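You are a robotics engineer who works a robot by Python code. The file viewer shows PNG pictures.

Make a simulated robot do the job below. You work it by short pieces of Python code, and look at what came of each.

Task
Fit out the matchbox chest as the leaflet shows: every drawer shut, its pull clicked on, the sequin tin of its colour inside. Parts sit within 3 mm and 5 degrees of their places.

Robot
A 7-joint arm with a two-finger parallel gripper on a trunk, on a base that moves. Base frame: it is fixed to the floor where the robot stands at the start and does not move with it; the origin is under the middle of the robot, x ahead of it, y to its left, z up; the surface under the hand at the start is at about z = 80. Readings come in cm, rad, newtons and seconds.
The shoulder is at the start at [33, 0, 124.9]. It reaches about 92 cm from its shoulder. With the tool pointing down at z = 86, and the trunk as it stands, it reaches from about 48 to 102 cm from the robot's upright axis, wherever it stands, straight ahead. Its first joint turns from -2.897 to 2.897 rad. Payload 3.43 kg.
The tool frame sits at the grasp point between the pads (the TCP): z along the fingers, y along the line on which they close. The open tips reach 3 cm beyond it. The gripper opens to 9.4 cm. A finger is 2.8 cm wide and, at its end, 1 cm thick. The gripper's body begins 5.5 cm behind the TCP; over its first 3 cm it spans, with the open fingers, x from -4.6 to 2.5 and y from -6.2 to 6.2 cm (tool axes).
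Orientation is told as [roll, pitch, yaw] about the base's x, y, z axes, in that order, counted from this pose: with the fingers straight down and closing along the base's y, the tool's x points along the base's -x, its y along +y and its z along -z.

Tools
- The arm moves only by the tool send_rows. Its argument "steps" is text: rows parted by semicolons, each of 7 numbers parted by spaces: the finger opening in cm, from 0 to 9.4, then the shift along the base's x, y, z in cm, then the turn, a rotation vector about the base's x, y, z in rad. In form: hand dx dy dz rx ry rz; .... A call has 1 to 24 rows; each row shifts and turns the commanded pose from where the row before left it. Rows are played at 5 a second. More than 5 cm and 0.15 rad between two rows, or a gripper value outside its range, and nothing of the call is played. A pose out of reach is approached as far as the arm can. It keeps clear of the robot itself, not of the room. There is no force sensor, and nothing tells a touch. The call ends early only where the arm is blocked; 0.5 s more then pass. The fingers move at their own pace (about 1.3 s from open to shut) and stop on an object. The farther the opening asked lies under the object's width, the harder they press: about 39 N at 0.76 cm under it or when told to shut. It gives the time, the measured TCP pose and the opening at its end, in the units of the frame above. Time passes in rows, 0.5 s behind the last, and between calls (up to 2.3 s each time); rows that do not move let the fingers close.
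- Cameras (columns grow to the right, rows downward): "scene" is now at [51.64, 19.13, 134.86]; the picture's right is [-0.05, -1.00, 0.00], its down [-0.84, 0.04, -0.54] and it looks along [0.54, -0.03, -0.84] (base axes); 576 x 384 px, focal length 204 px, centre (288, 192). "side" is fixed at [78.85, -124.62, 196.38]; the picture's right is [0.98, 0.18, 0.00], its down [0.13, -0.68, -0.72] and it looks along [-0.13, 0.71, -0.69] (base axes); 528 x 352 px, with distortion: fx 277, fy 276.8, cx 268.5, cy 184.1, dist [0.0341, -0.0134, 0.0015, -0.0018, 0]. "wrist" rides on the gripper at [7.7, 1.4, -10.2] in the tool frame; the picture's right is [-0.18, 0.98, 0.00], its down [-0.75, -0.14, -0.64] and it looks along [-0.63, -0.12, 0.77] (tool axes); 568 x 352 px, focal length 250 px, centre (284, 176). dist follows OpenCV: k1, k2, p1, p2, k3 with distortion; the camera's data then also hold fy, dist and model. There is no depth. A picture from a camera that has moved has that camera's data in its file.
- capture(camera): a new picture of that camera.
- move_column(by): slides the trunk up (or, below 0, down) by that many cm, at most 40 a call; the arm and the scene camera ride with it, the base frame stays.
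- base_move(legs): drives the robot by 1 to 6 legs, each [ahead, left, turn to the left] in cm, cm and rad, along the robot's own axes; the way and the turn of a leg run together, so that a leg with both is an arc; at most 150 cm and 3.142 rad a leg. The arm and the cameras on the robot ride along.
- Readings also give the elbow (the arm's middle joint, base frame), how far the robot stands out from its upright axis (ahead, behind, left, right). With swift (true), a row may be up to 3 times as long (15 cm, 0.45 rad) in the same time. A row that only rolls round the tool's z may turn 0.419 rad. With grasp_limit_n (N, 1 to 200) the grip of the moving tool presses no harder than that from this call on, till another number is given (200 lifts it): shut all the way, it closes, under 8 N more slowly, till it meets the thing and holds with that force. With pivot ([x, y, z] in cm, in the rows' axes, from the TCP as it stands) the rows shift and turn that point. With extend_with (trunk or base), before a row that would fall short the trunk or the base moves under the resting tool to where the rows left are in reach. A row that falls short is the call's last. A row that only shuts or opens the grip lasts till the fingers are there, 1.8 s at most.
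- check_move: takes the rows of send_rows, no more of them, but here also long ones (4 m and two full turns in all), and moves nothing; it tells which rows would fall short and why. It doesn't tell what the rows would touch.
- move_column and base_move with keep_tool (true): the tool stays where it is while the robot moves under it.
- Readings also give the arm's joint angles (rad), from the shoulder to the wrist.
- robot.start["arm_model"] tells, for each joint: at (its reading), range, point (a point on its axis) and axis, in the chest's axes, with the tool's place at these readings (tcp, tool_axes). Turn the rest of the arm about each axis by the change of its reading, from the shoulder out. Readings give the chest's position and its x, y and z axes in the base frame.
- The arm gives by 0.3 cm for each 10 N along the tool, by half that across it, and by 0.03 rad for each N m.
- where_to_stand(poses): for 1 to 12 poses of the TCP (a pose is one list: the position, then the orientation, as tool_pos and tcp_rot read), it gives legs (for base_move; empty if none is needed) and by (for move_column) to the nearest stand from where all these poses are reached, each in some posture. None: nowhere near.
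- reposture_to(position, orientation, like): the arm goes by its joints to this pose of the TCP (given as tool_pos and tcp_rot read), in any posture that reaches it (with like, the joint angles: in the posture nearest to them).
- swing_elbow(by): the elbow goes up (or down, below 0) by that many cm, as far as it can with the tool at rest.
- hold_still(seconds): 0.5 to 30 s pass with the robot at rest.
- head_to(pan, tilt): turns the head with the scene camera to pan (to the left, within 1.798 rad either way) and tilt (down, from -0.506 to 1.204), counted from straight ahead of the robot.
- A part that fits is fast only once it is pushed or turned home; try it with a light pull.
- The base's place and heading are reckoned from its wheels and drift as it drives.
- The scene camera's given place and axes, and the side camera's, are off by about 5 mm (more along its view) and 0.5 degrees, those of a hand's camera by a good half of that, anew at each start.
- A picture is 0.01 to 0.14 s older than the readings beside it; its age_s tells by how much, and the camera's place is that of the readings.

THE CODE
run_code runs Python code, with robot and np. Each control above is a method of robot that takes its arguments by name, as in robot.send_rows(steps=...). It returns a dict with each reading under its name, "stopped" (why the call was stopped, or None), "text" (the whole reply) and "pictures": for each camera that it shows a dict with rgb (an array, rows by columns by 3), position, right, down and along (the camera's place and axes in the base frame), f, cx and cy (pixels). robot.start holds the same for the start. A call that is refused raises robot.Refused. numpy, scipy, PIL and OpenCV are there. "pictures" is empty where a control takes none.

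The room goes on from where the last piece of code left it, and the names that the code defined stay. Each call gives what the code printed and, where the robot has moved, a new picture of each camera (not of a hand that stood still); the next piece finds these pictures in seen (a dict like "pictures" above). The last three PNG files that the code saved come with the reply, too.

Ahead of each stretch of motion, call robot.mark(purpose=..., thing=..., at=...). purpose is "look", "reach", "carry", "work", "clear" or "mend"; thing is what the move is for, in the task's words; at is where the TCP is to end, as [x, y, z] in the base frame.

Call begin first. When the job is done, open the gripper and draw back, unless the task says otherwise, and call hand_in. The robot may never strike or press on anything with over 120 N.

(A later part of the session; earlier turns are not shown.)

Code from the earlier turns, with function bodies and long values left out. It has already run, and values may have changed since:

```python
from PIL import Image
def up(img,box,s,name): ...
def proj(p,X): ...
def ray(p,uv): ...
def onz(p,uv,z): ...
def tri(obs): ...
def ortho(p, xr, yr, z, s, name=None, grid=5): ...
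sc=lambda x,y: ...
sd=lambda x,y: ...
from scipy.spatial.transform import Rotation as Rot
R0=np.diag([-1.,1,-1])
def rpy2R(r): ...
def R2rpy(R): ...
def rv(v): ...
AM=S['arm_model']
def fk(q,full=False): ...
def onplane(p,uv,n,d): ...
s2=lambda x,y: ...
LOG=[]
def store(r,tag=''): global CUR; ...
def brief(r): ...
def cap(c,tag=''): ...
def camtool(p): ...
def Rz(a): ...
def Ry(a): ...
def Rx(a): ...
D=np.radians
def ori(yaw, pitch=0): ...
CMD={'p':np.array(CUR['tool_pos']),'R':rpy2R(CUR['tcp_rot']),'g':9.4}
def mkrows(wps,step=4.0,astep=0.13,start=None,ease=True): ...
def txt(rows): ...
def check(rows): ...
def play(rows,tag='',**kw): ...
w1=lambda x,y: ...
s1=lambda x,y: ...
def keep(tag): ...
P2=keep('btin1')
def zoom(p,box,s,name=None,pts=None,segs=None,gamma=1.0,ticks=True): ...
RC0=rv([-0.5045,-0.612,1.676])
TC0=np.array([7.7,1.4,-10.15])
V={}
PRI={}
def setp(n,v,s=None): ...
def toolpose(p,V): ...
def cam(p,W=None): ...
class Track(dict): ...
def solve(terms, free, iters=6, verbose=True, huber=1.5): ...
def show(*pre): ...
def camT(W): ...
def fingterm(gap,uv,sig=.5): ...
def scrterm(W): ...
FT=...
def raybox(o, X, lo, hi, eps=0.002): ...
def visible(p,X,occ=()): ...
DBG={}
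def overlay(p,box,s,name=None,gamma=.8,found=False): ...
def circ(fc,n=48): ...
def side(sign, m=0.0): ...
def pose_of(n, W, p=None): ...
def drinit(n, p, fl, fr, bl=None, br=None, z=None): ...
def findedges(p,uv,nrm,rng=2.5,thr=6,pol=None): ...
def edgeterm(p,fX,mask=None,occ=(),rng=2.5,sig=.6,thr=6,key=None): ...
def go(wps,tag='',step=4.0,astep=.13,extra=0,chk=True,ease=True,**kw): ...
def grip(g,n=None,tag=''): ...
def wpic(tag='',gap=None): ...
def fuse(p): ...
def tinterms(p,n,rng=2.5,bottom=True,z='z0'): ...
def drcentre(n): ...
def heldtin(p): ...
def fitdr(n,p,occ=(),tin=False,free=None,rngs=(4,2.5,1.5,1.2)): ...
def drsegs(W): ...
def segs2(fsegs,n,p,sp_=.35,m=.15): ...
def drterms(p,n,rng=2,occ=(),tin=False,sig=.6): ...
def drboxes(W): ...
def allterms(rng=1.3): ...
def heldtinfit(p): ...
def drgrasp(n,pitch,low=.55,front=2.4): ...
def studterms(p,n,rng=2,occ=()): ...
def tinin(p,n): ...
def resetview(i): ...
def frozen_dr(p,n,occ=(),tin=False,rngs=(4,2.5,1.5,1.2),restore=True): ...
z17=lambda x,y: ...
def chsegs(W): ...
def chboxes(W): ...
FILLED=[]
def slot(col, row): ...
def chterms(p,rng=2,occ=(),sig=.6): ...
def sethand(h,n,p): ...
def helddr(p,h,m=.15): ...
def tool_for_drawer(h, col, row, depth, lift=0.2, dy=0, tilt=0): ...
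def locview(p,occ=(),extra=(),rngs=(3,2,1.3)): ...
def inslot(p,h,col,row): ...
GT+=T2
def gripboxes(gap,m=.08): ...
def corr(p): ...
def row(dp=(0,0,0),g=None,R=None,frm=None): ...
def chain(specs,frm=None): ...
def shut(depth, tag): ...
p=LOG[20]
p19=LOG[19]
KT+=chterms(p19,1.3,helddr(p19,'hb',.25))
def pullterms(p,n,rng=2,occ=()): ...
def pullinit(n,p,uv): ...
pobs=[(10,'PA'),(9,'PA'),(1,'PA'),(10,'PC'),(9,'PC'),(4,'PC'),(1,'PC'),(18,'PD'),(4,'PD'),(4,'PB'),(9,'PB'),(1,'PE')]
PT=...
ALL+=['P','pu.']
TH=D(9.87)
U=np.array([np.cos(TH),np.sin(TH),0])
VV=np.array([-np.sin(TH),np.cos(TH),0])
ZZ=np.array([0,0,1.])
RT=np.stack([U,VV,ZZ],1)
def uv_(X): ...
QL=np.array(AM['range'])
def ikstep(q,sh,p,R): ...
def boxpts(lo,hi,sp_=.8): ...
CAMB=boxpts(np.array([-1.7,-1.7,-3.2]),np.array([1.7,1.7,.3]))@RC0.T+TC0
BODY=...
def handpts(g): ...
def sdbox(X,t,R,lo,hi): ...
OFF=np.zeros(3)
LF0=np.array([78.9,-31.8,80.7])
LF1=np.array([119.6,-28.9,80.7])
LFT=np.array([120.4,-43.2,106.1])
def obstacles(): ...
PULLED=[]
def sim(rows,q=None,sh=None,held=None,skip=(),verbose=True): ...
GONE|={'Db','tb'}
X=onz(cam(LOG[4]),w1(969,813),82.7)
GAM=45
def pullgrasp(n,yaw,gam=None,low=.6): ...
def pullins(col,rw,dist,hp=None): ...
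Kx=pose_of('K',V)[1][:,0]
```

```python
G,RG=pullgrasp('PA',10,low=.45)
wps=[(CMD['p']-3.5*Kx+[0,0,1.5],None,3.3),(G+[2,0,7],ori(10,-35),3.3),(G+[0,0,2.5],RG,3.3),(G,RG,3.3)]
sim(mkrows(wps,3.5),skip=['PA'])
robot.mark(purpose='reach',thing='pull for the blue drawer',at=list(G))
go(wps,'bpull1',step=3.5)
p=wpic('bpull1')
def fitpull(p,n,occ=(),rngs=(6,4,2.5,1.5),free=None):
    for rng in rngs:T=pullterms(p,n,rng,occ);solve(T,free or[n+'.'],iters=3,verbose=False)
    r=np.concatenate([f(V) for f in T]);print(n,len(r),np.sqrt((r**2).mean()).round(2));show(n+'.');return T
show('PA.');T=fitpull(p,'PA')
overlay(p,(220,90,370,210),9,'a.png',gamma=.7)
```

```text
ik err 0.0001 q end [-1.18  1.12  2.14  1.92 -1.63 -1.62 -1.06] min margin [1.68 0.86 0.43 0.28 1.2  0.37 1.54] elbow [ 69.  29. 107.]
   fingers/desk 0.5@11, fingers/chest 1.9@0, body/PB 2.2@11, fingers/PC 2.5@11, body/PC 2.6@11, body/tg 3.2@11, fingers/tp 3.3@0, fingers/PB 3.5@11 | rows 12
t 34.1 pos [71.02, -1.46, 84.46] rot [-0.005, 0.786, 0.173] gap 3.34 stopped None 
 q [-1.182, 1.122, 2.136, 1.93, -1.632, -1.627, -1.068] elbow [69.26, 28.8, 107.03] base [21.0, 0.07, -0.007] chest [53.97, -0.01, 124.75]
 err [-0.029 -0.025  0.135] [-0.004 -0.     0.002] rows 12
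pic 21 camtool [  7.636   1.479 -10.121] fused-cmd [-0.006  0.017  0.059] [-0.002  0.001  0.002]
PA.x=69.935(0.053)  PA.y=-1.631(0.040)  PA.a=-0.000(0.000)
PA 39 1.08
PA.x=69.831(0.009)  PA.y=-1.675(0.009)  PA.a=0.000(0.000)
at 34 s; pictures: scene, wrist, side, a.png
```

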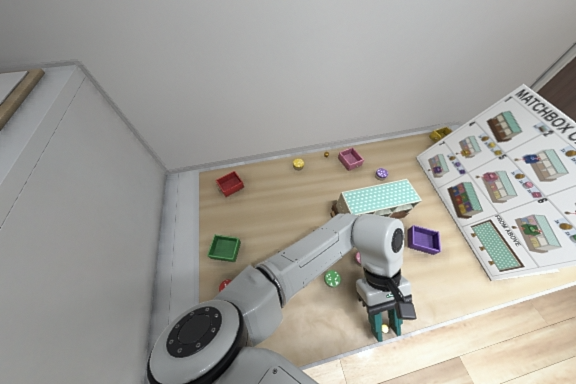

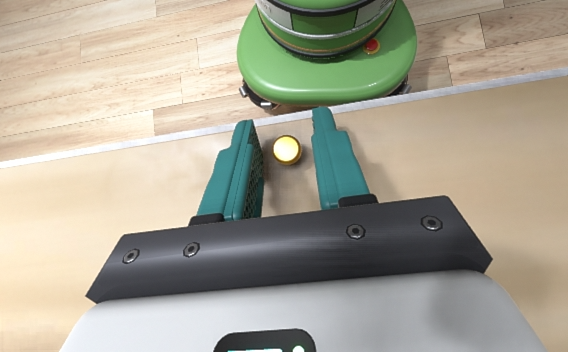

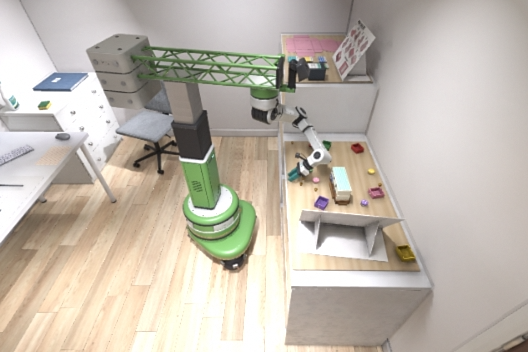

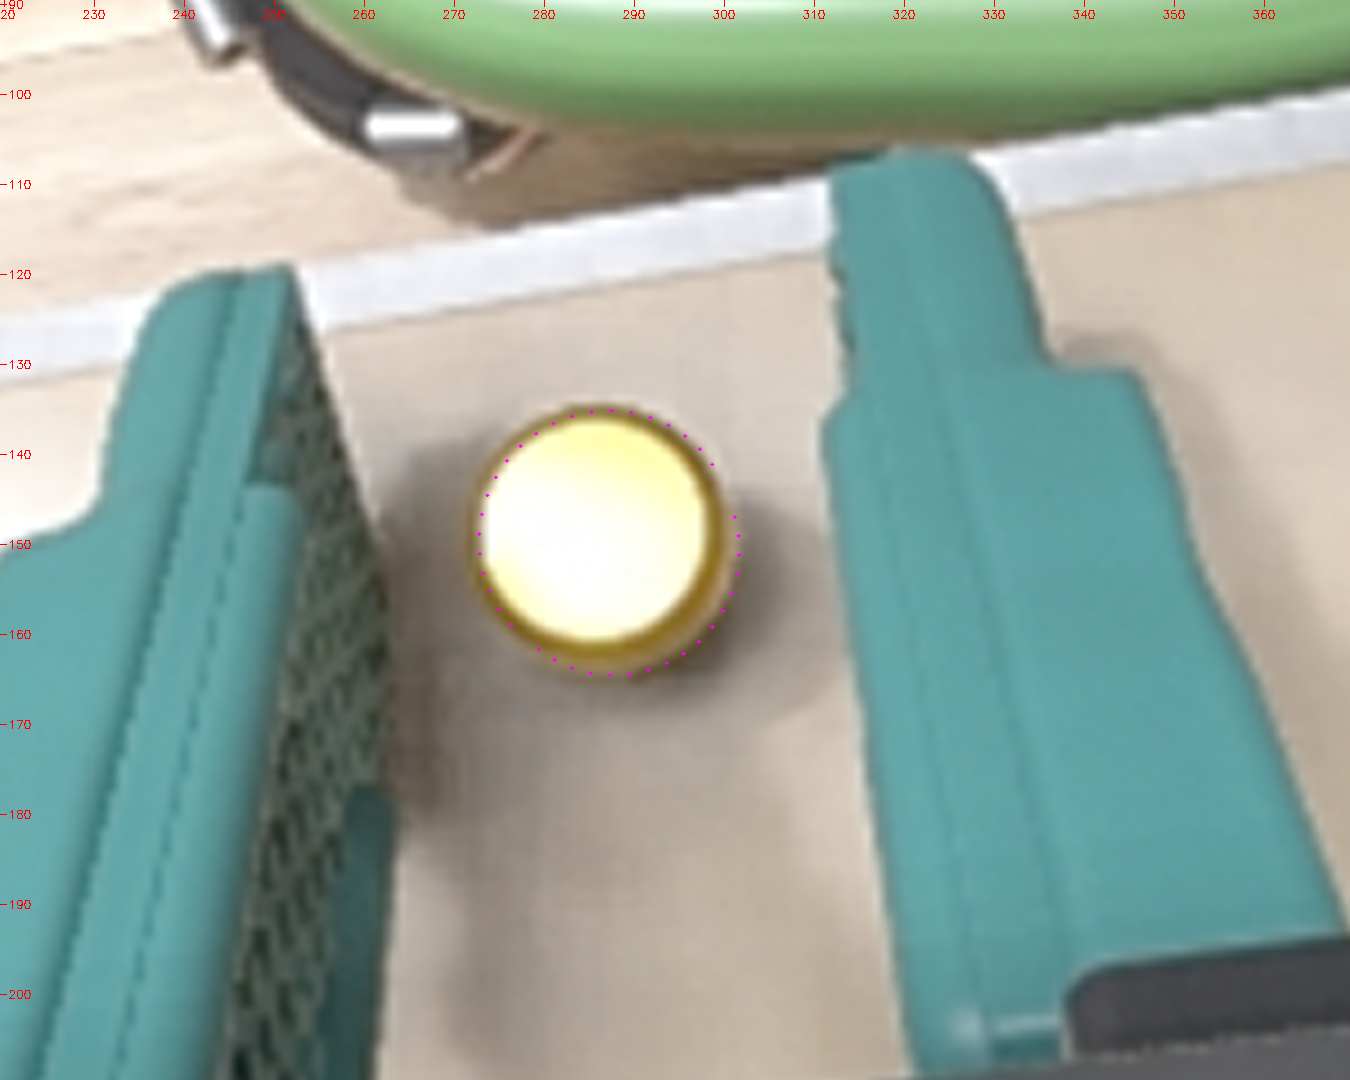

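```python
grip(0,30)
p=wpic('bpull2');GONE.add('PA')
I,RI=pullins(1,0,2.4);I=I+[0,0,1.8]
G=CMD['p'].copy()
wps=[(G+[0,0,3],None,0),((G+I)/2+[0,0,6],ori(10,0),0),(I,RI,0)]
sim([dict(r,gap=1.7) for r in mkrows(wps,3.5)])
robot.mark(purpose='carry',thing='pull for the blue drawer',at=list(pullins(1,0,0)[0]))
go(wps,'bpull3',step=3.5)
p2=wpic('bpull3')
zoom(p,(230,100,340,200),9,'a.png',gamma=.7);zoom(p2,(200,60,380,220),8,'b.png',gamma=.7)
```

```text
t 35.5 pos [71.04, -1.55, 84.55] rot [-0.006, 0.788, 0.174] gap 1.59 stopped None 
 q [-1.182, 1.122, 2.136, 1.93, -1.634, -1.627, -1.066] elbow [69.3, 28.89, 107.04] base [21.0, 0.07, -0.007] chest [53.96, 0.0, 124.75]
 err [-0.009 -0.115  0.225] [-0.005  0.002  0.004] rows 1
pic 22 camtool [  7.617   1.607 -10.091] fused-cmd [-0.006  0.001  0.097] [-0.003  0.002  0.002]
ik err 0.0000 q end [-1.02  1.26  2.12  2.47 -0.18 -1.63 -1.73] min margin [1.67 0.82 0.45 0.08 1.2  0.36 1.27] elbow [ 75.  28. 112.]
   fingers/desk 2.8@0, fingers/tp 2.9@13, fingers/chest 3.0@13 | rows 14
t 38.8 pos [87.96, -1.97, 88.24] rot [-0.003, -0.784, 0.173] gap 1.59 stopped None 
 q [-1.035, 1.257, 2.115, 2.47, -0.176, -1.627, -1.723] elbow [74.7, 28.05, 111.74] base [21.0, 0.07, -0.007] chest [54.03, -0.07, 124.94]
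 err [ 0.069 -0.067  0.092] [-0.002  0.001 -0.001] rows 14
pic 23 camtool [  7.829   1.411 -10.17 ] fused-cmd [ 0.041 -0.022  0.058] [-0.002  0.001 -0.   ]
at 39 s; pictures: scene, wrist, side, a.png, b.png
```

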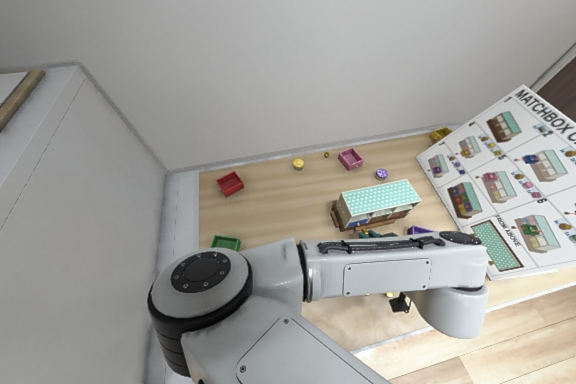

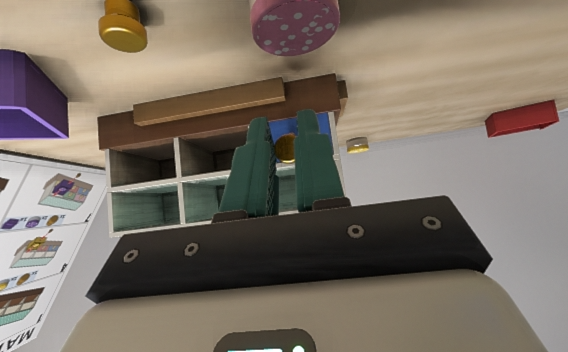

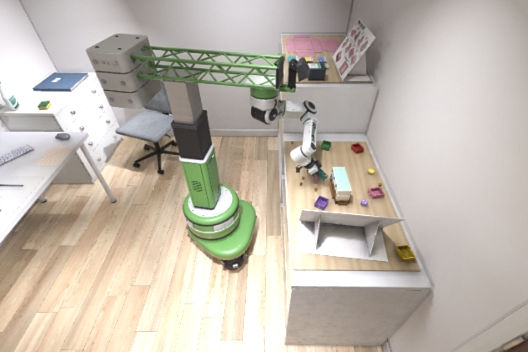

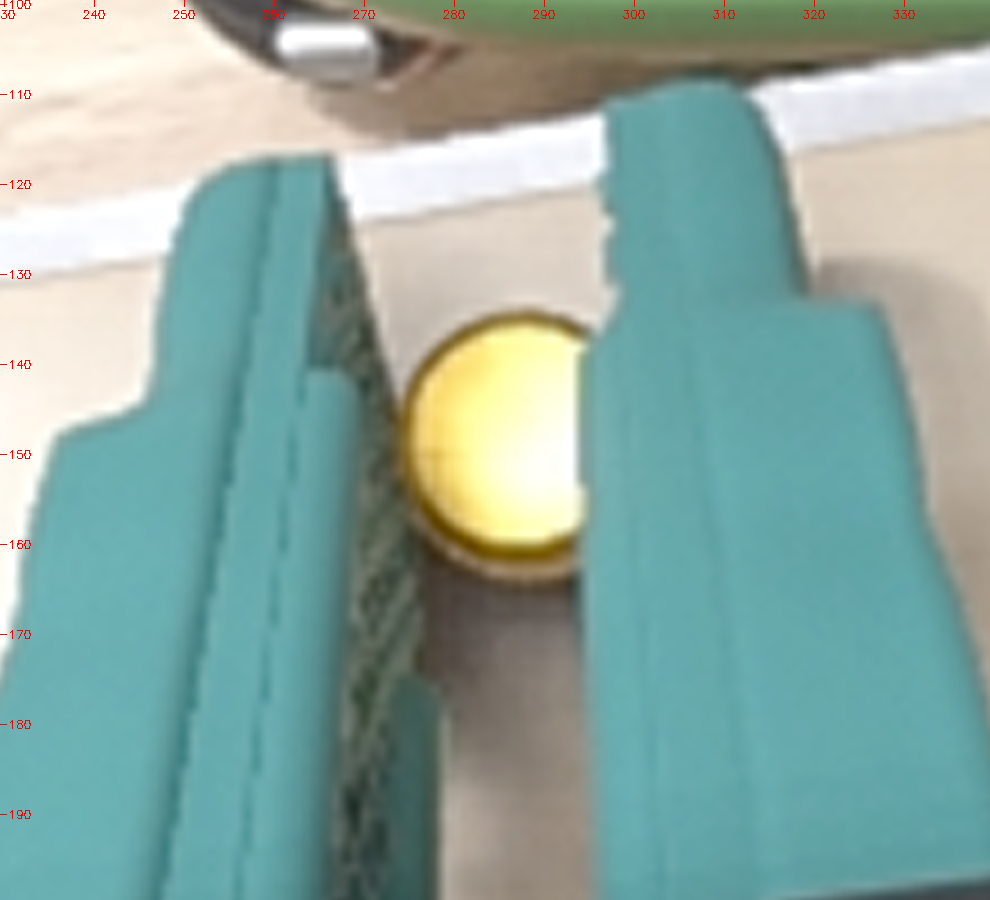

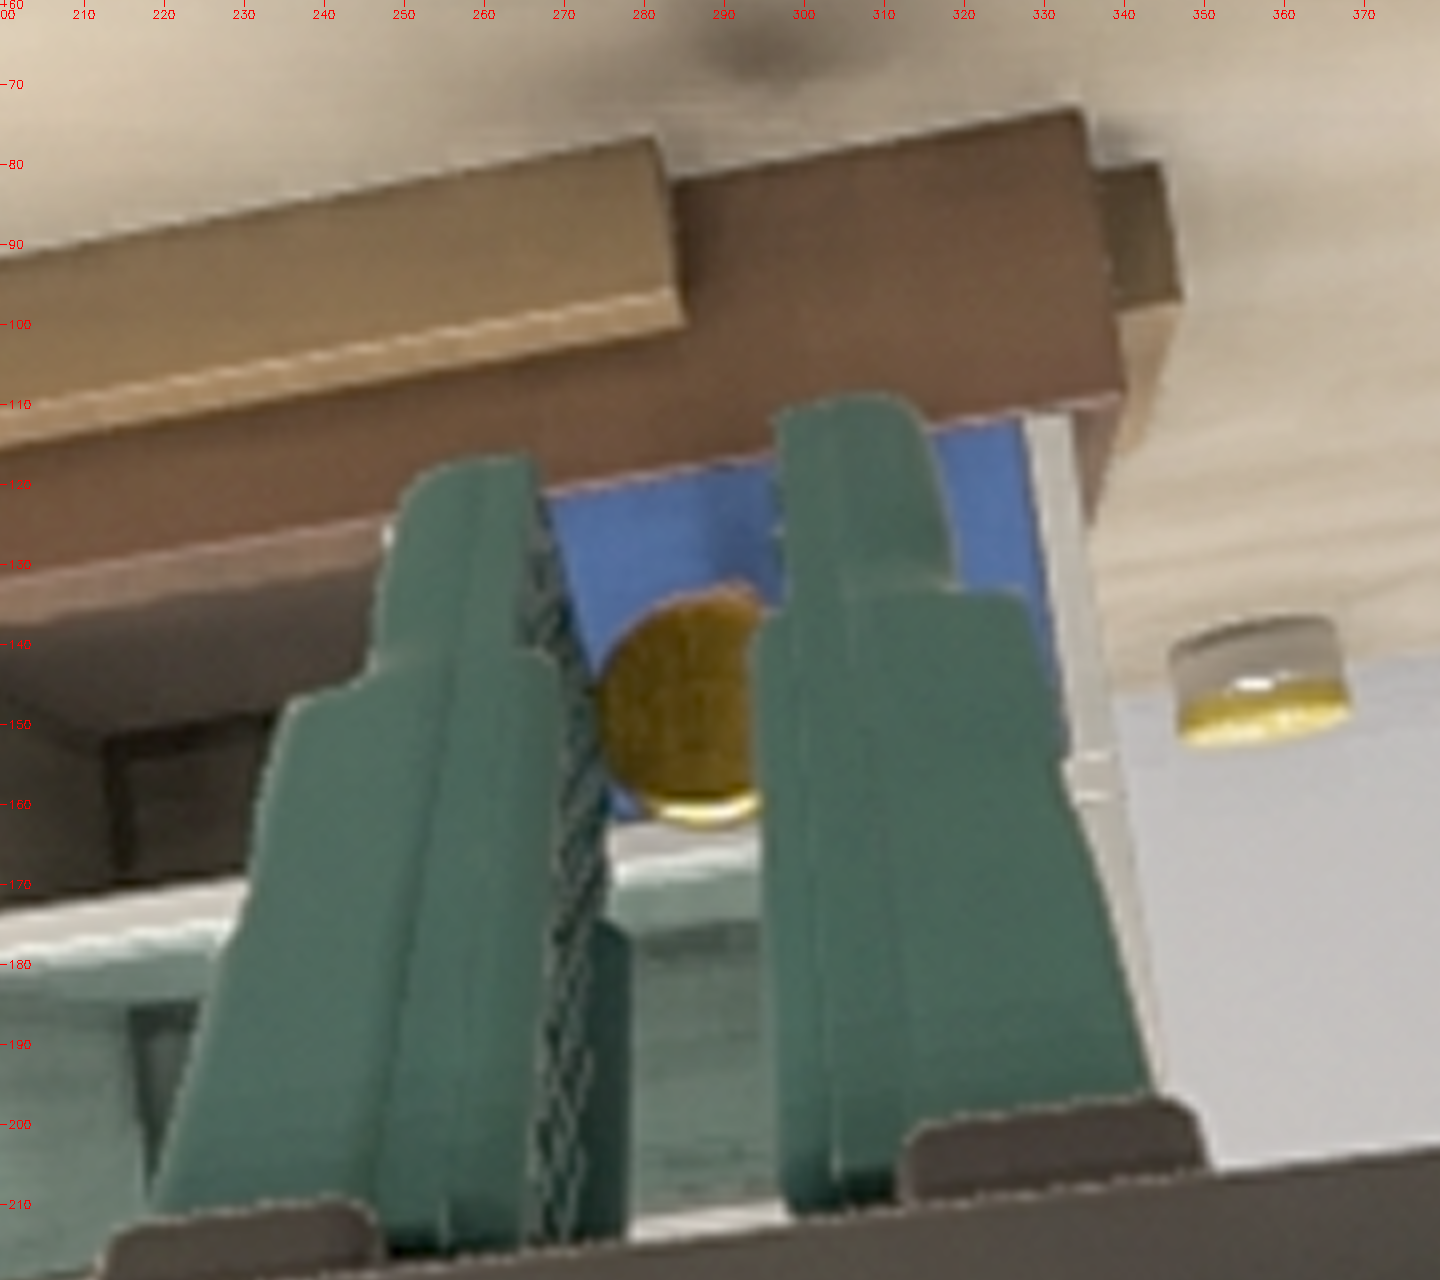

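```python
def circp(fc,n,sg):
    f0=circ(fc,n)
    def f(W):
        X,T=f0(W);return X,T,sg*(X-X.mean(0))
    return f
def ringterm(p,n,rng,pol=1):
    def g(W):
        t,R=pose_of(n,W,p);return t+R@[0,0,W['pu.H']],W['pu.rh'],R
    def m(X,c):
        t,R=pose_of(n,V,p);a=R[:,2];e=X-X.mean(0);d=c['position']-X;dp=d-np.outer(d@a,a)
        return (e*dp).sum(1)/np.linalg.norm(e,axis=1)/np.linalg.norm(dp,axis=1)<.35
    return [edgeterm(p,circp(g,72,pol) if pol else circ(g,72),m,rng=rng,key=n+'r')]
for k in list(DBG):
    if k[0]==21:DBG.pop(k)
for rng in(3,2,1.2):T=ringterm(LOG[21],'PA',rng);solve(T,['PA.x','PA.y'],iters=3)
show('PA.');PT+=T
sethand('hp','PA',LOG[21]);show('hp.')
def heldpull_fit(p,pol,h='hp'):
    # free: sideways and across the axis; along the axis stays as it stood on the desk
    x0=np.array([V[h+'.'+k] for k in'xyz']);Rh=R0@Rz(V[h+'.a'])@Ry(V[h+'.b'])@Rx(V[h+'.c']);a=Rh[:,2]
    for k in'xyz':PRI[h+'.'+k]=(V[h+'.'+k],.3)
    ax=lambda W:np.array([(np.array([W[h+'.'+k] for k in'xyz'])-x0)@a/.005])
    for rng in(3,2,1.2):T=ringterm(p,h,rng,pol);solve(T+[ax],[h+'.x',h+'.y',h+'.z'],iters=3,verbose=False)
    r=T[0](V);print(len(r),np.sqrt((r**2).mean()).round(2));show(h+'.')
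heldpull_fit(LOG[22],1)
a=overlay(LOG[21],(260,125,315,175),12,gamma=.7);b=overlay(LOG[22],(260,125,315,175),12,gamma=.7)
Image.fromarray(np.hstack([a,b])).save('a.png')
p=LOG[23];p['filled']=[(1,0)]
T=locview(p);KT+=T
solve(GT+FT+KT+PT,ALL,iters=3);show('c.','z0','K.','k.','pu.','v23','v21')
overlay(p,(85,60,360,245),5.5,'b.png',gamma=.7)
```

```text
n 40 rms 0.48 med 0.44
n 40 rms 0.53 med 0.49
n 40 rms 0.53 med 0.5
PA.x=69.784(0.008)  PA.y=-1.761(0.009)  PA.a=0.000(0.000)
hp.x=-1.644(0.000)  hp.y=-0.109(0.000)  hp.z=3.478(0.000)  hp.a=-0.247(0.000)  hp.b=-0.771(0.000)  hp.c=0.176(0.000)
20 0.14
hp.x=-1.634(0.007)  hp.y=0.018(0.015)  hp.z=3.487(0.008)  hp.a=-0.247(0.000)  hp.b=-0.771(0.000)  hp.c=0.176(0.000)
loc n 144 rms 0.54
v23.x=-0.073(0.026)  v23.rx=0.001(0.001)  v23.y=-0.062(0.016)  v23.ry=-0.000(0.001)  v23.z=-0.013(0.015)  v23.rz=-0.000(0.001)
n 3288 rms 0.6 med 0.21
c.x=-0.076(0.035)  c.rx=0.003(0.001)  c.y=-0.007(0.020)  c.ry=0.006(0.001)  c.z=-0.101(0.048)  c.rz=0.000(0.001)  c.cx=-0.627(0.246)  c.cy=-0.516(0.263)
z0=80.839(0.048)
K.x=94.974(0.043)  K.y=-7.093(0.030)  K.a=0.171(0.002)
k.hb=2.864(0.012)  k.p=6.324(0.014)  k.tw=0.428(0.008)  k.rp=3.770(0.012)  k.ts=0.386(0.011)  k.D=7.202(0.045)  k.pw=10.196(0.028)  k.top=10.388(0.030)  k.xp=0.000(0.000)
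pu.rn=0.583(0.011)  pu.hn=0.992(0.024)  pu.rh=0.861(0.005)  pu.H=1.539(0.023)
v23.x=-0.043(0.039)  v23.rx=0.001(0.001)  v23.y=-0.053(0.029)  v23.ry=-0.000(0.001)  v23.z=0.014(0.031)  v23.rz=-0.000(0.001)
v21.x=0.044(0.044)  v21.rx=0.000(0.001)  v21.y=0.085(0.033)  v21.ry=-0.000(0.001)  v21.z=-0.063(0.055)  v21.rz=-0.000(0.001)
at 39 s; pictures: a.png, b.png
```

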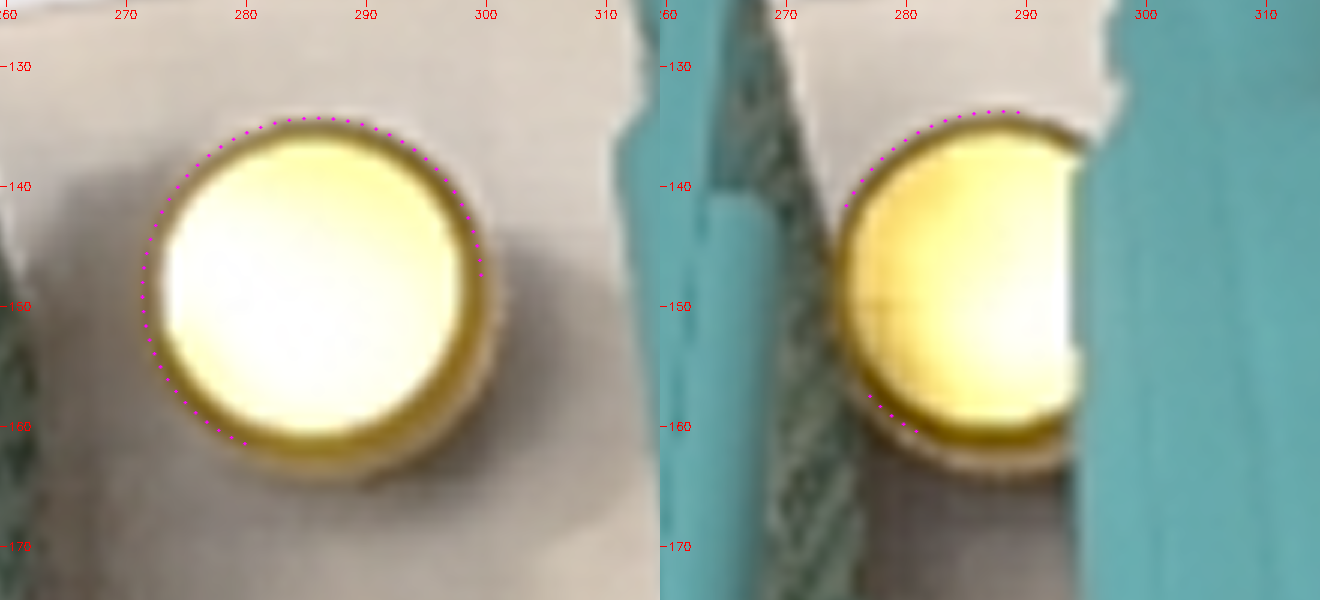

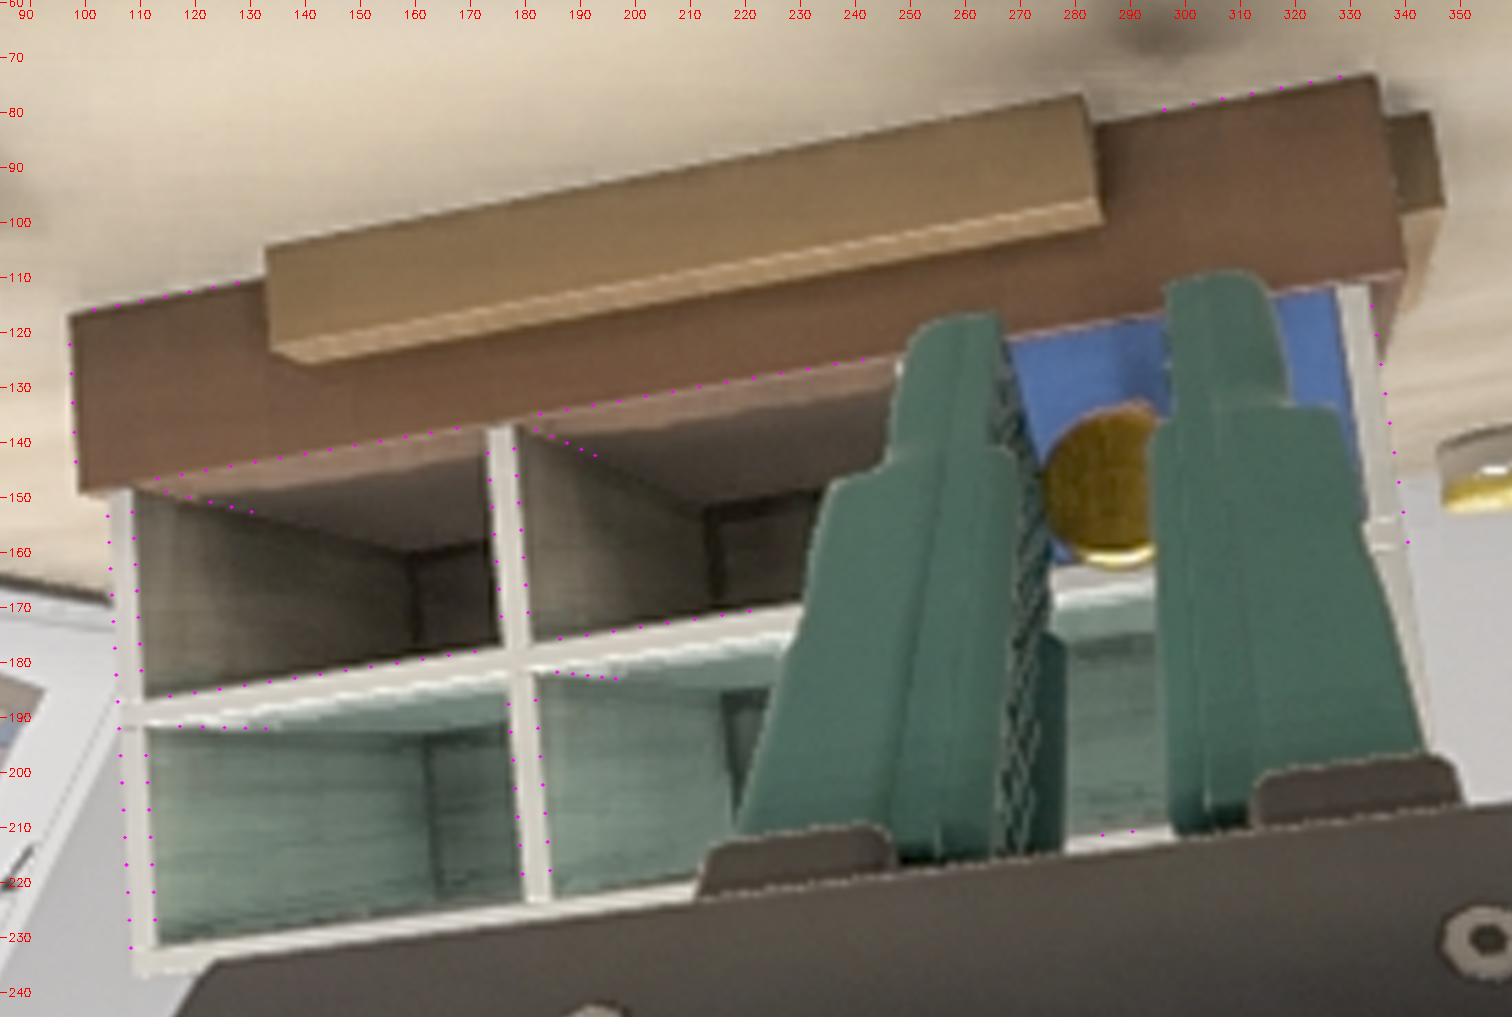

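```python
for rng in(2,1.2):T=ringterm(LOG[21],'PA',rng);solve(T,['PA.x','PA.y'],iters=3,verbose=False)
sethand('hp','PA',LOG[21]);heldpull_fit(LOG[22],1)
def studfit(p,col,rw,occ=()):
    t,R=pose_of('K',V);X=t+R@slot(col,rw)
    for k,v in zip('xyz',X):setp('S.'+k,v,.1 if k!='z' else .01)
    setp('S.a',V['K.a'],1e-4)
    for rng in(2.5,1.5):T=studterms(p,'S',rng,occ);solve(T,['S.'],iters=3,verbose=False)
    o=R.T@(pose_of('S',V)[0]-X);print('drawer front vs slot',o,sum(len(f(V)) for f in T));return o
for rng in(2,1.2):solve(studterms(LOG[15],'Db',rng),['dr.rs','dr.rt','dr.ls','dr.zs'],iters=3,verbose=False)
show('dr.')
so=studfit(LOG[20],1,0);overlay(LOG[20],(255,120,325,195),12,'a.png',gamma=.6)
def tool_for_pull(col,rw,dist,dy=0,dz=0,h='hp'):
    t,R=pose_of('K',V);Rt=R@ori(0,90-GAM);Rh=R0@Rz(V[h+'.a'])@Ry(V[h+'.b'])@Rx(V[h+'.c'])
    Rt=rv(np.cross(Rt@Rh[:,2],-R[:,0]))@Rt
    return t+R@(slot(col,rw)+[-dist,dy,ZS+dz])-Rt@[V[h+'.'+k] for k in'xyz'],Rt
def pullrel(p,col,rw,h='hp'):
    t,R=pose_of('K',V);tp,Rp=pose_of(h,V,p);o=R.T@(tp-t)-slot(col,rw)-[0,0,ZS];print('pull base vs stud foot',o,'axis',R.T@Rp[:,2]);return o
ZS=1.6
pullrel(LOG[23],1,0);dP,dR=corr(LOG[23]);print(dP,Rot.from_matrix(dR).as_rotvec())
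```

```text
22 0.21
hp.x=-1.594(0.007)  hp.y=0.044(0.014)  hp.z=3.331(0.008)  hp.a=-0.247(0.000)  hp.b=-0.770(0.000)  hp.c=0.176(0.000)
dr.L=6.755(0.019)  dr.W=5.777(0.016)  dr.H=2.965(0.012)  dr.t=0.299(0.005)  dr.tf=0.288(0.010)  dr.fl=0.380(0.017)  dr.Wf=5.800(0.400)  dr.Hf=3.181(0.016)  dr.ls=0.689(0.042)  dr.zs=1.593(0.029)  dr.rs=0.252(0.019)  dr.rt=0.289(0.017)
drawer front vs slot [ 0.101 -0.003  0.001] 30
pull base vs stud foot [-2.629 -0.032  1.685] axis [-1.    -0.003  0.   ]
[ 0.001  0.076 -0.072] [ 0.001 -0.001  0.   ]
at 39 s; pictures: a.png
```

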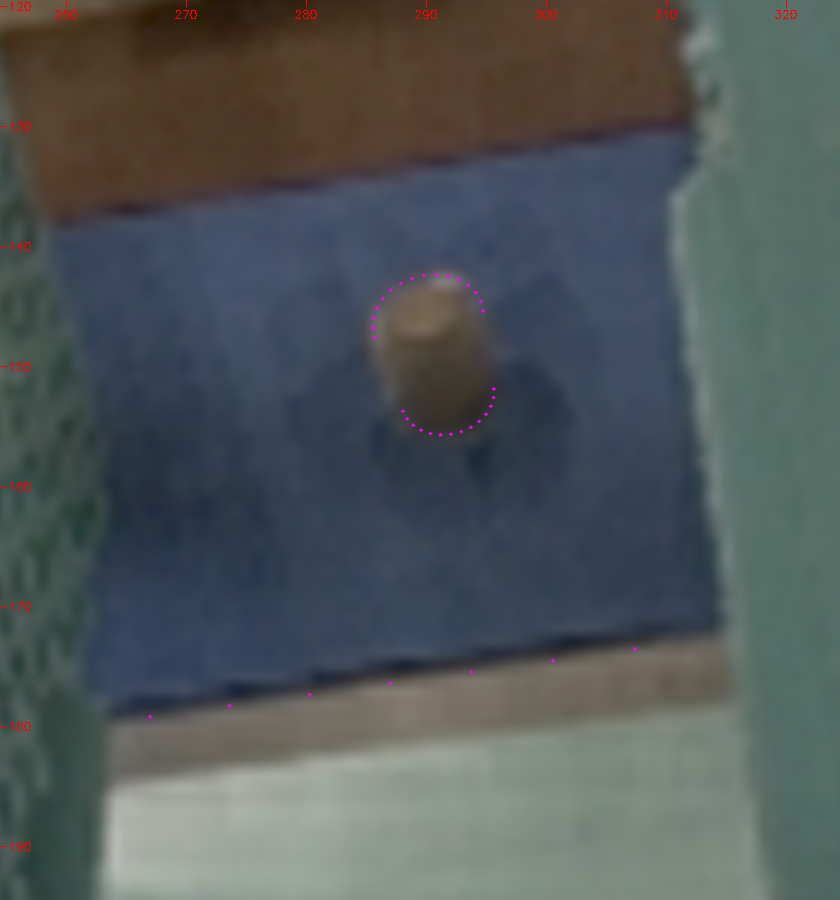

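```python
I,RI=tool_for_pull(1,0,1.15)
go([(I+dP-.5*Kx+[0,0,.3],dR@RI,0),(I+dP,dR@RI,0)],'bpull4',step=1.2)
p=wpic('bpull4');p['filled']=[(1,0)]
T=locview(p);o=pullrel(p,1,0)
overlay(p,(200,70,360,220),9,'a.png',gamma=.7)
```

```text
t 39.8 pos [89.29, -1.72, 86.6] rot [-0.002, -0.783, 0.164] gap 1.59 stopped None 
 q [-1.035, 1.251, 2.131, 2.403, -0.164, -1.557, -1.71] elbow [74.39, 28.05, 111.65] base [21.0, 0.07, -0.007] chest [54.03, -0.06, 124.94]
 err [-0.051 -0.109  0.138] [-0.003  0.002 -0.007] rows 3
pic 24 camtool [  7.606   1.42  -10.084] fused-cmd [ 0.023 -0.037  0.093] [-0.001  0.003 -0.005]
loc n 120 rms 0.54
v24.x=0.003(0.026)  v24.rx=0.001(0.001)  v24.y=-0.049(0.015)  v24.ry=-0.000(0.001)  v24.z=0.009(0.014)  v24.rz=-0.000(0.001)
pull base vs stud foot [-1.126 -0.032  0.025] axis [-1.     0.005  0.002]
at 40 s; pictures: scene, wrist, side, a.png
```

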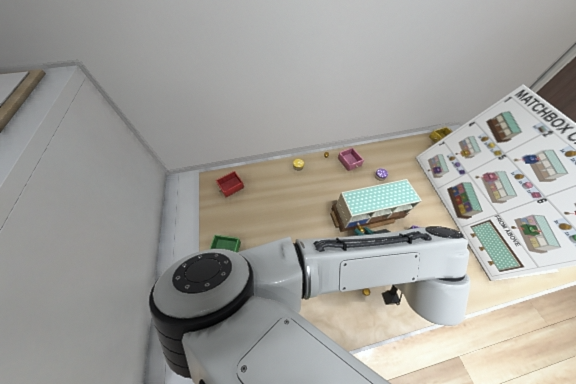

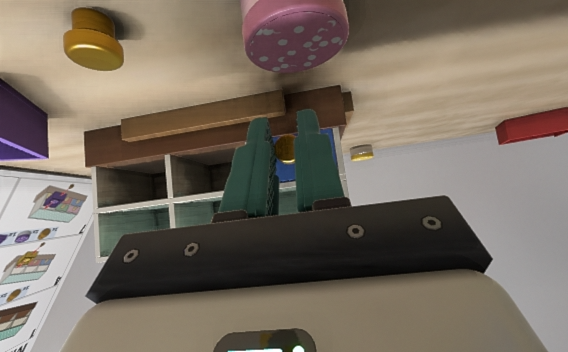

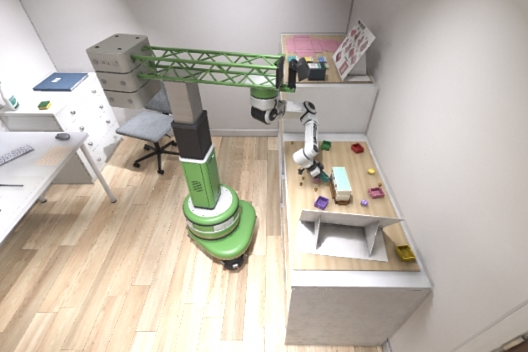

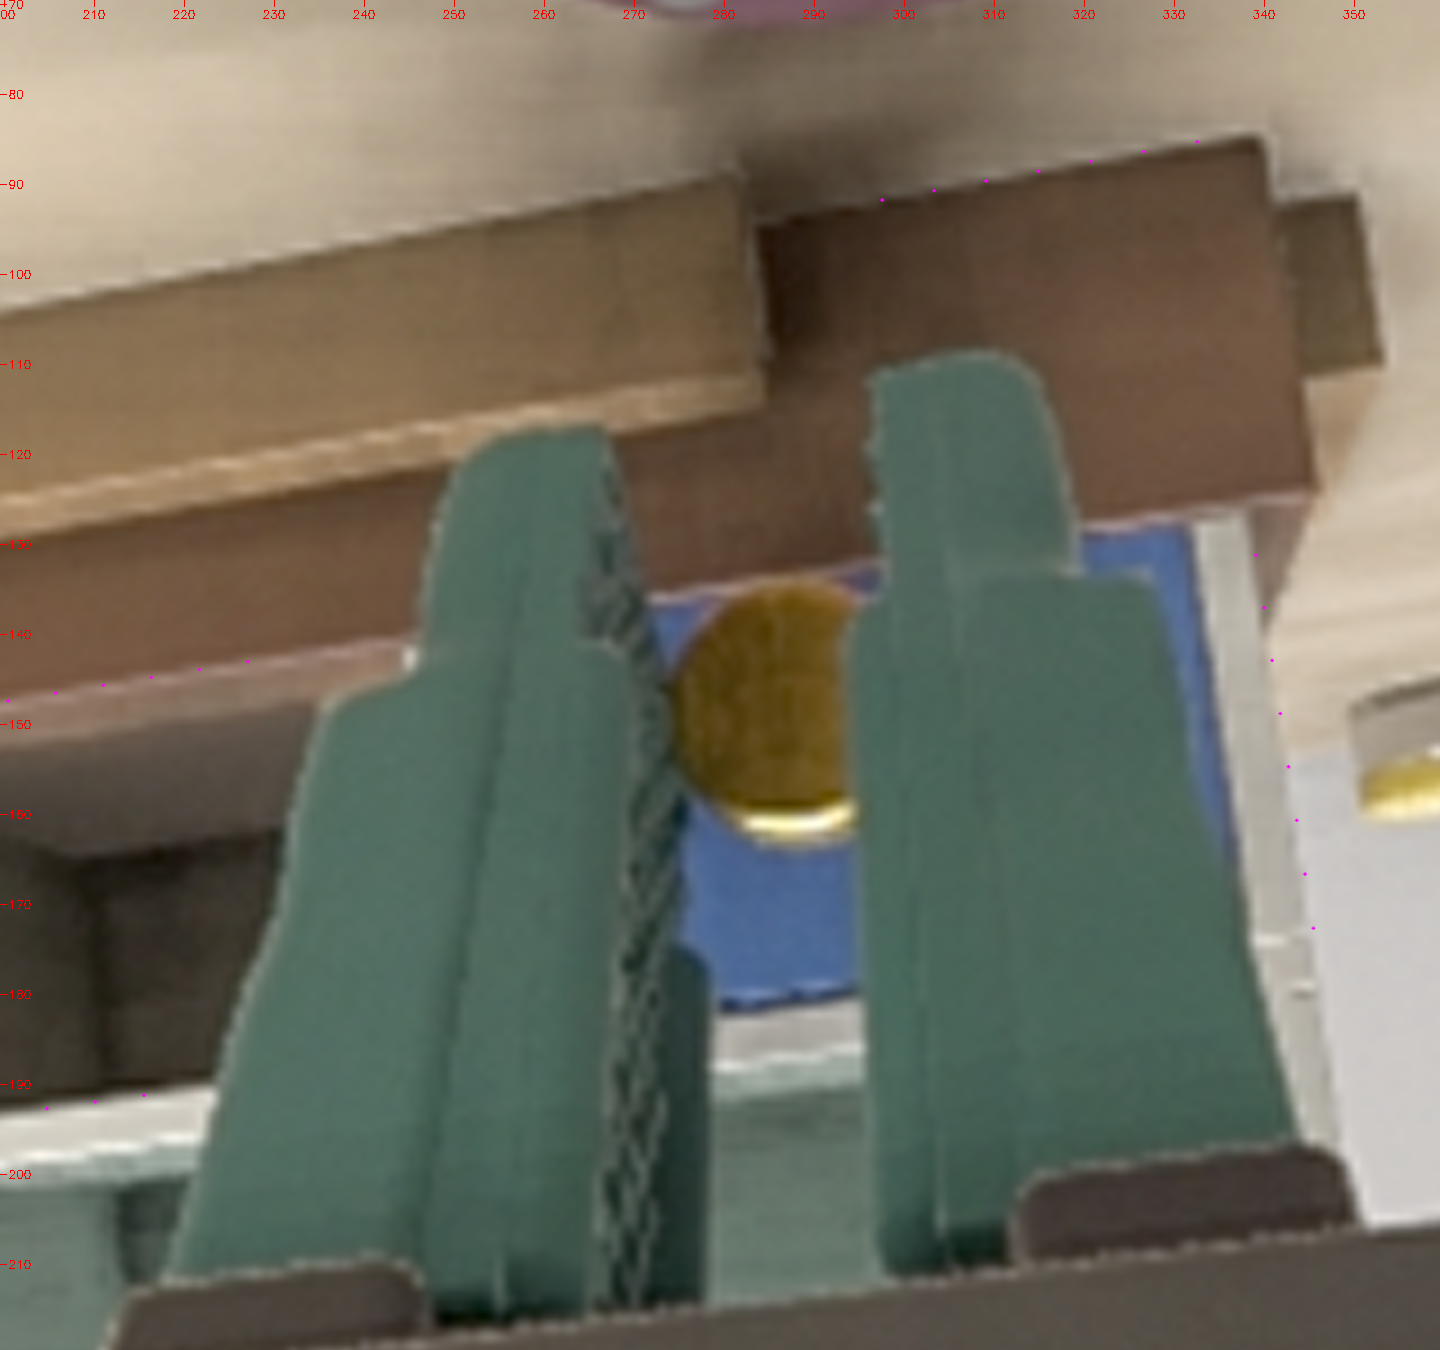

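```python
Rk=pose_of('K',V)[1]
robot.mark(purpose='work',thing='pull on the blue drawer',at=list(CMD['p']+Rk@[1.4,0,0]))
play(chain([(Rk@[.25,-o[1],-o[2]],0),(Rk@[.35,0,0],0),(Rk@[.35,0,0],0),(Rk@[.3,0,0],0)]),'bpull5')
def presscheck(tag,col,rw):
    p=wpic(tag);p['filled']=list(FILLED);p.pop('cmd2',None);cmd=p.pop('cmd');p.pop('fp',None);cam(p);p['cmd']=cmd
    for k in'xyz':PRI['v%d.%s'%(p['id'],k)]=(0,.15);PRI['v%d.r%s'%(p['id'],k)]=(0,.003)
    locview(p);o=pullrel(p,col,rw);Rk=pose_of('K',V)[1];print('cmd - seen (chest axes)',Rk.T@corr(p)[0]);return p,o
p,o=presscheck('bpull5',1,0)
Image.fromarray(np.hstack([zoom(LOG[24],(250,110,330,200),9,gamma=.7),zoom(p,(250,110,330,200),9,gamma=.7)])).save('a.png')
```

```text
t 40.9 pos [90.4, -1.48, 86.66] rot [-0.002, -0.781, 0.164] gap 1.59 stopped None 
 q [-1.026, 1.272, 2.11, 2.384, -0.194, -1.534, -1.71] elbow [74.78, 27.82, 112.04] base [20.99, 0.07, -0.007] chest [53.88, -0.05, 124.7]
 err [-0.167 -0.113  0.223] [-0.003  0.004 -0.007] rows 4
pic 25 camtool [  7.783   1.427 -10.14 ] fused-cmd [-0.12  -0.047  0.133] [-0.002  0.004 -0.006]
loc n 122 rms 0.57
v25.x=-0.001(0.032)  v25.rx=0.000(0.001)  v25.y=-0.074(0.017)  v25.ry=0.000(0.002)  v25.z=-0.088(0.018)  v25.rz=0.001(0.002)
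pull base vs stud foot [-0.114 -0.028  0.024] axis [-1.     0.005  0.004]
cmd - seen (chest axes) [ 0.224  0.117 -0.134]
at 41 s; pictures: scene, wrist, side, a.png
```

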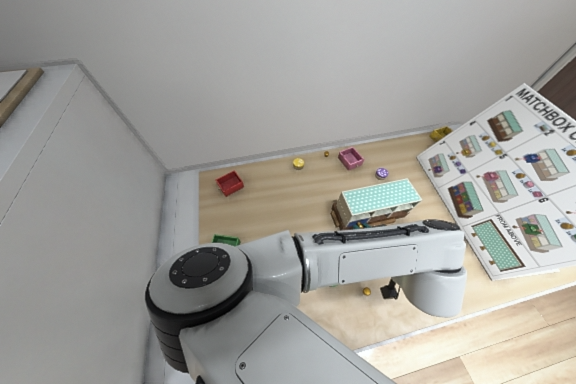

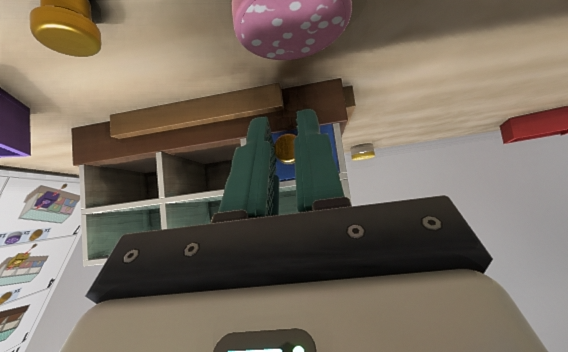

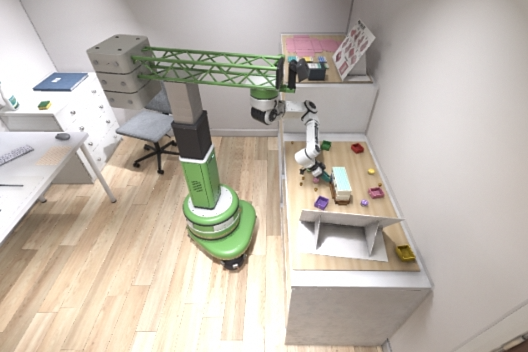

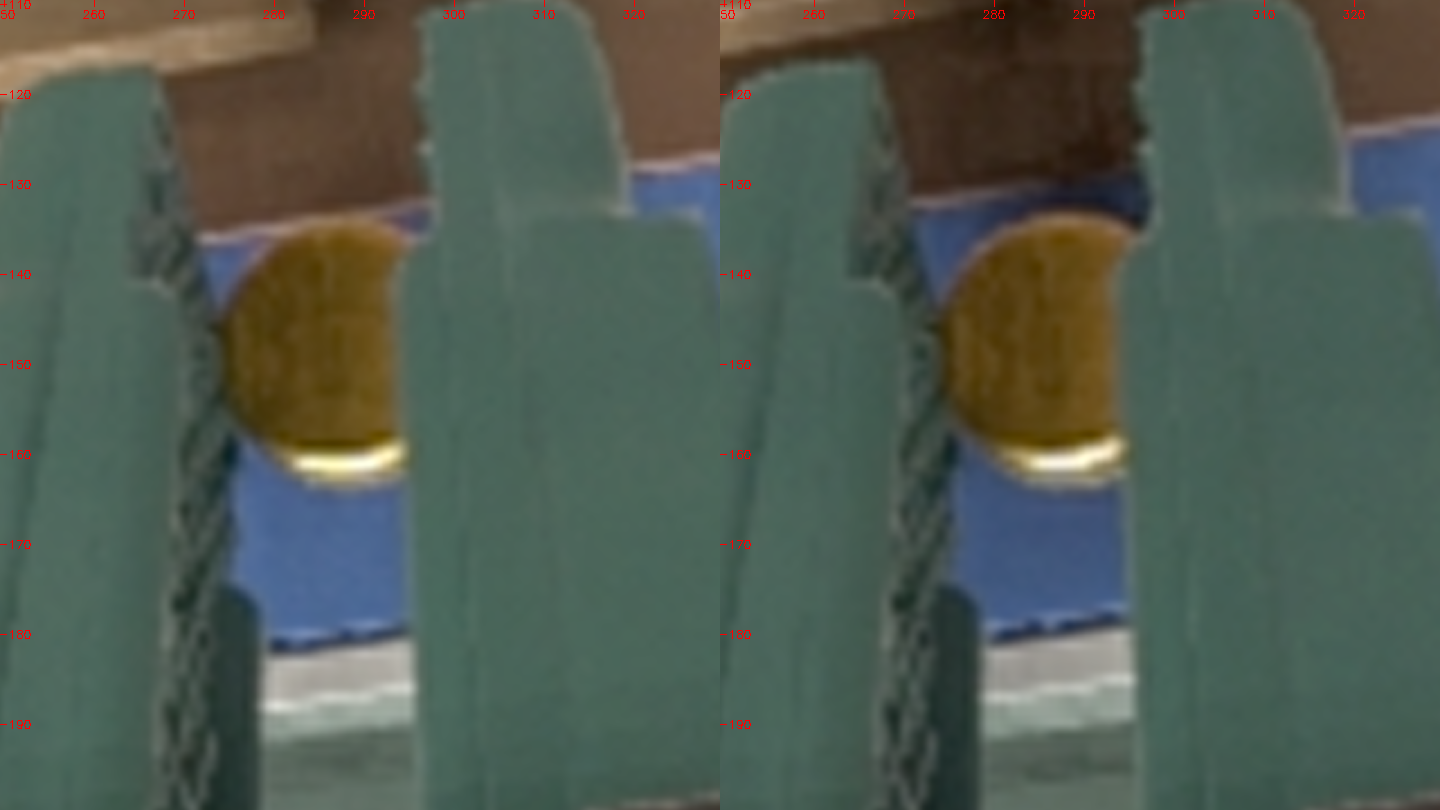

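```python
play(chain([(Rk@[.15,0,-.04],0),(Rk@[.15,0,-.04],0)]),'bpull6')
p,o=presscheck('bpull6',1,0)
Image.fromarray(np.hstack([zoom(LOG[25],(250,70,365,200),6.5,gamma=.7),zoom(p,(250,70,365,200),6.5,gamma=.7)])).save('a.png')
```

```text
t 41.4 pos [90.45, -1.47, 86.69] rot [-0.002, -0.781, 0.163] gap 1.59 stopped None 
 q [-1.026, 1.274, 2.107, 2.382, -0.197, -1.529, -1.707] elbow [74.78, 27.82, 112.04] base [20.99, 0.07, -0.007] chest [53.85, -0.05, 124.71]
 err [-0.413 -0.154  0.333] [-0.003  0.004 -0.008] rows 2
pic 26 camtool [  7.776   1.424 -10.147] fused-cmd [-0.432 -0.126  0.341] [-0.002  0.005 -0.007]
loc n 123 rms 0.62
v26.x=-0.024(0.032)  v26.rx=0.001(0.001)  v26.y=-0.068(0.017)  v26.ry=0.001(0.002)  v26.z=-0.103(0.018)  v26.rz=0.001(0.002)
pull base vs stud foot [-0.074 -0.029  0.044] axis [-1.     0.006  0.005]
cmd - seen (chest axes) [ 0.482  0.113 -0.238]
at 41 s; pictures: scene, wrist, side, a.png
```

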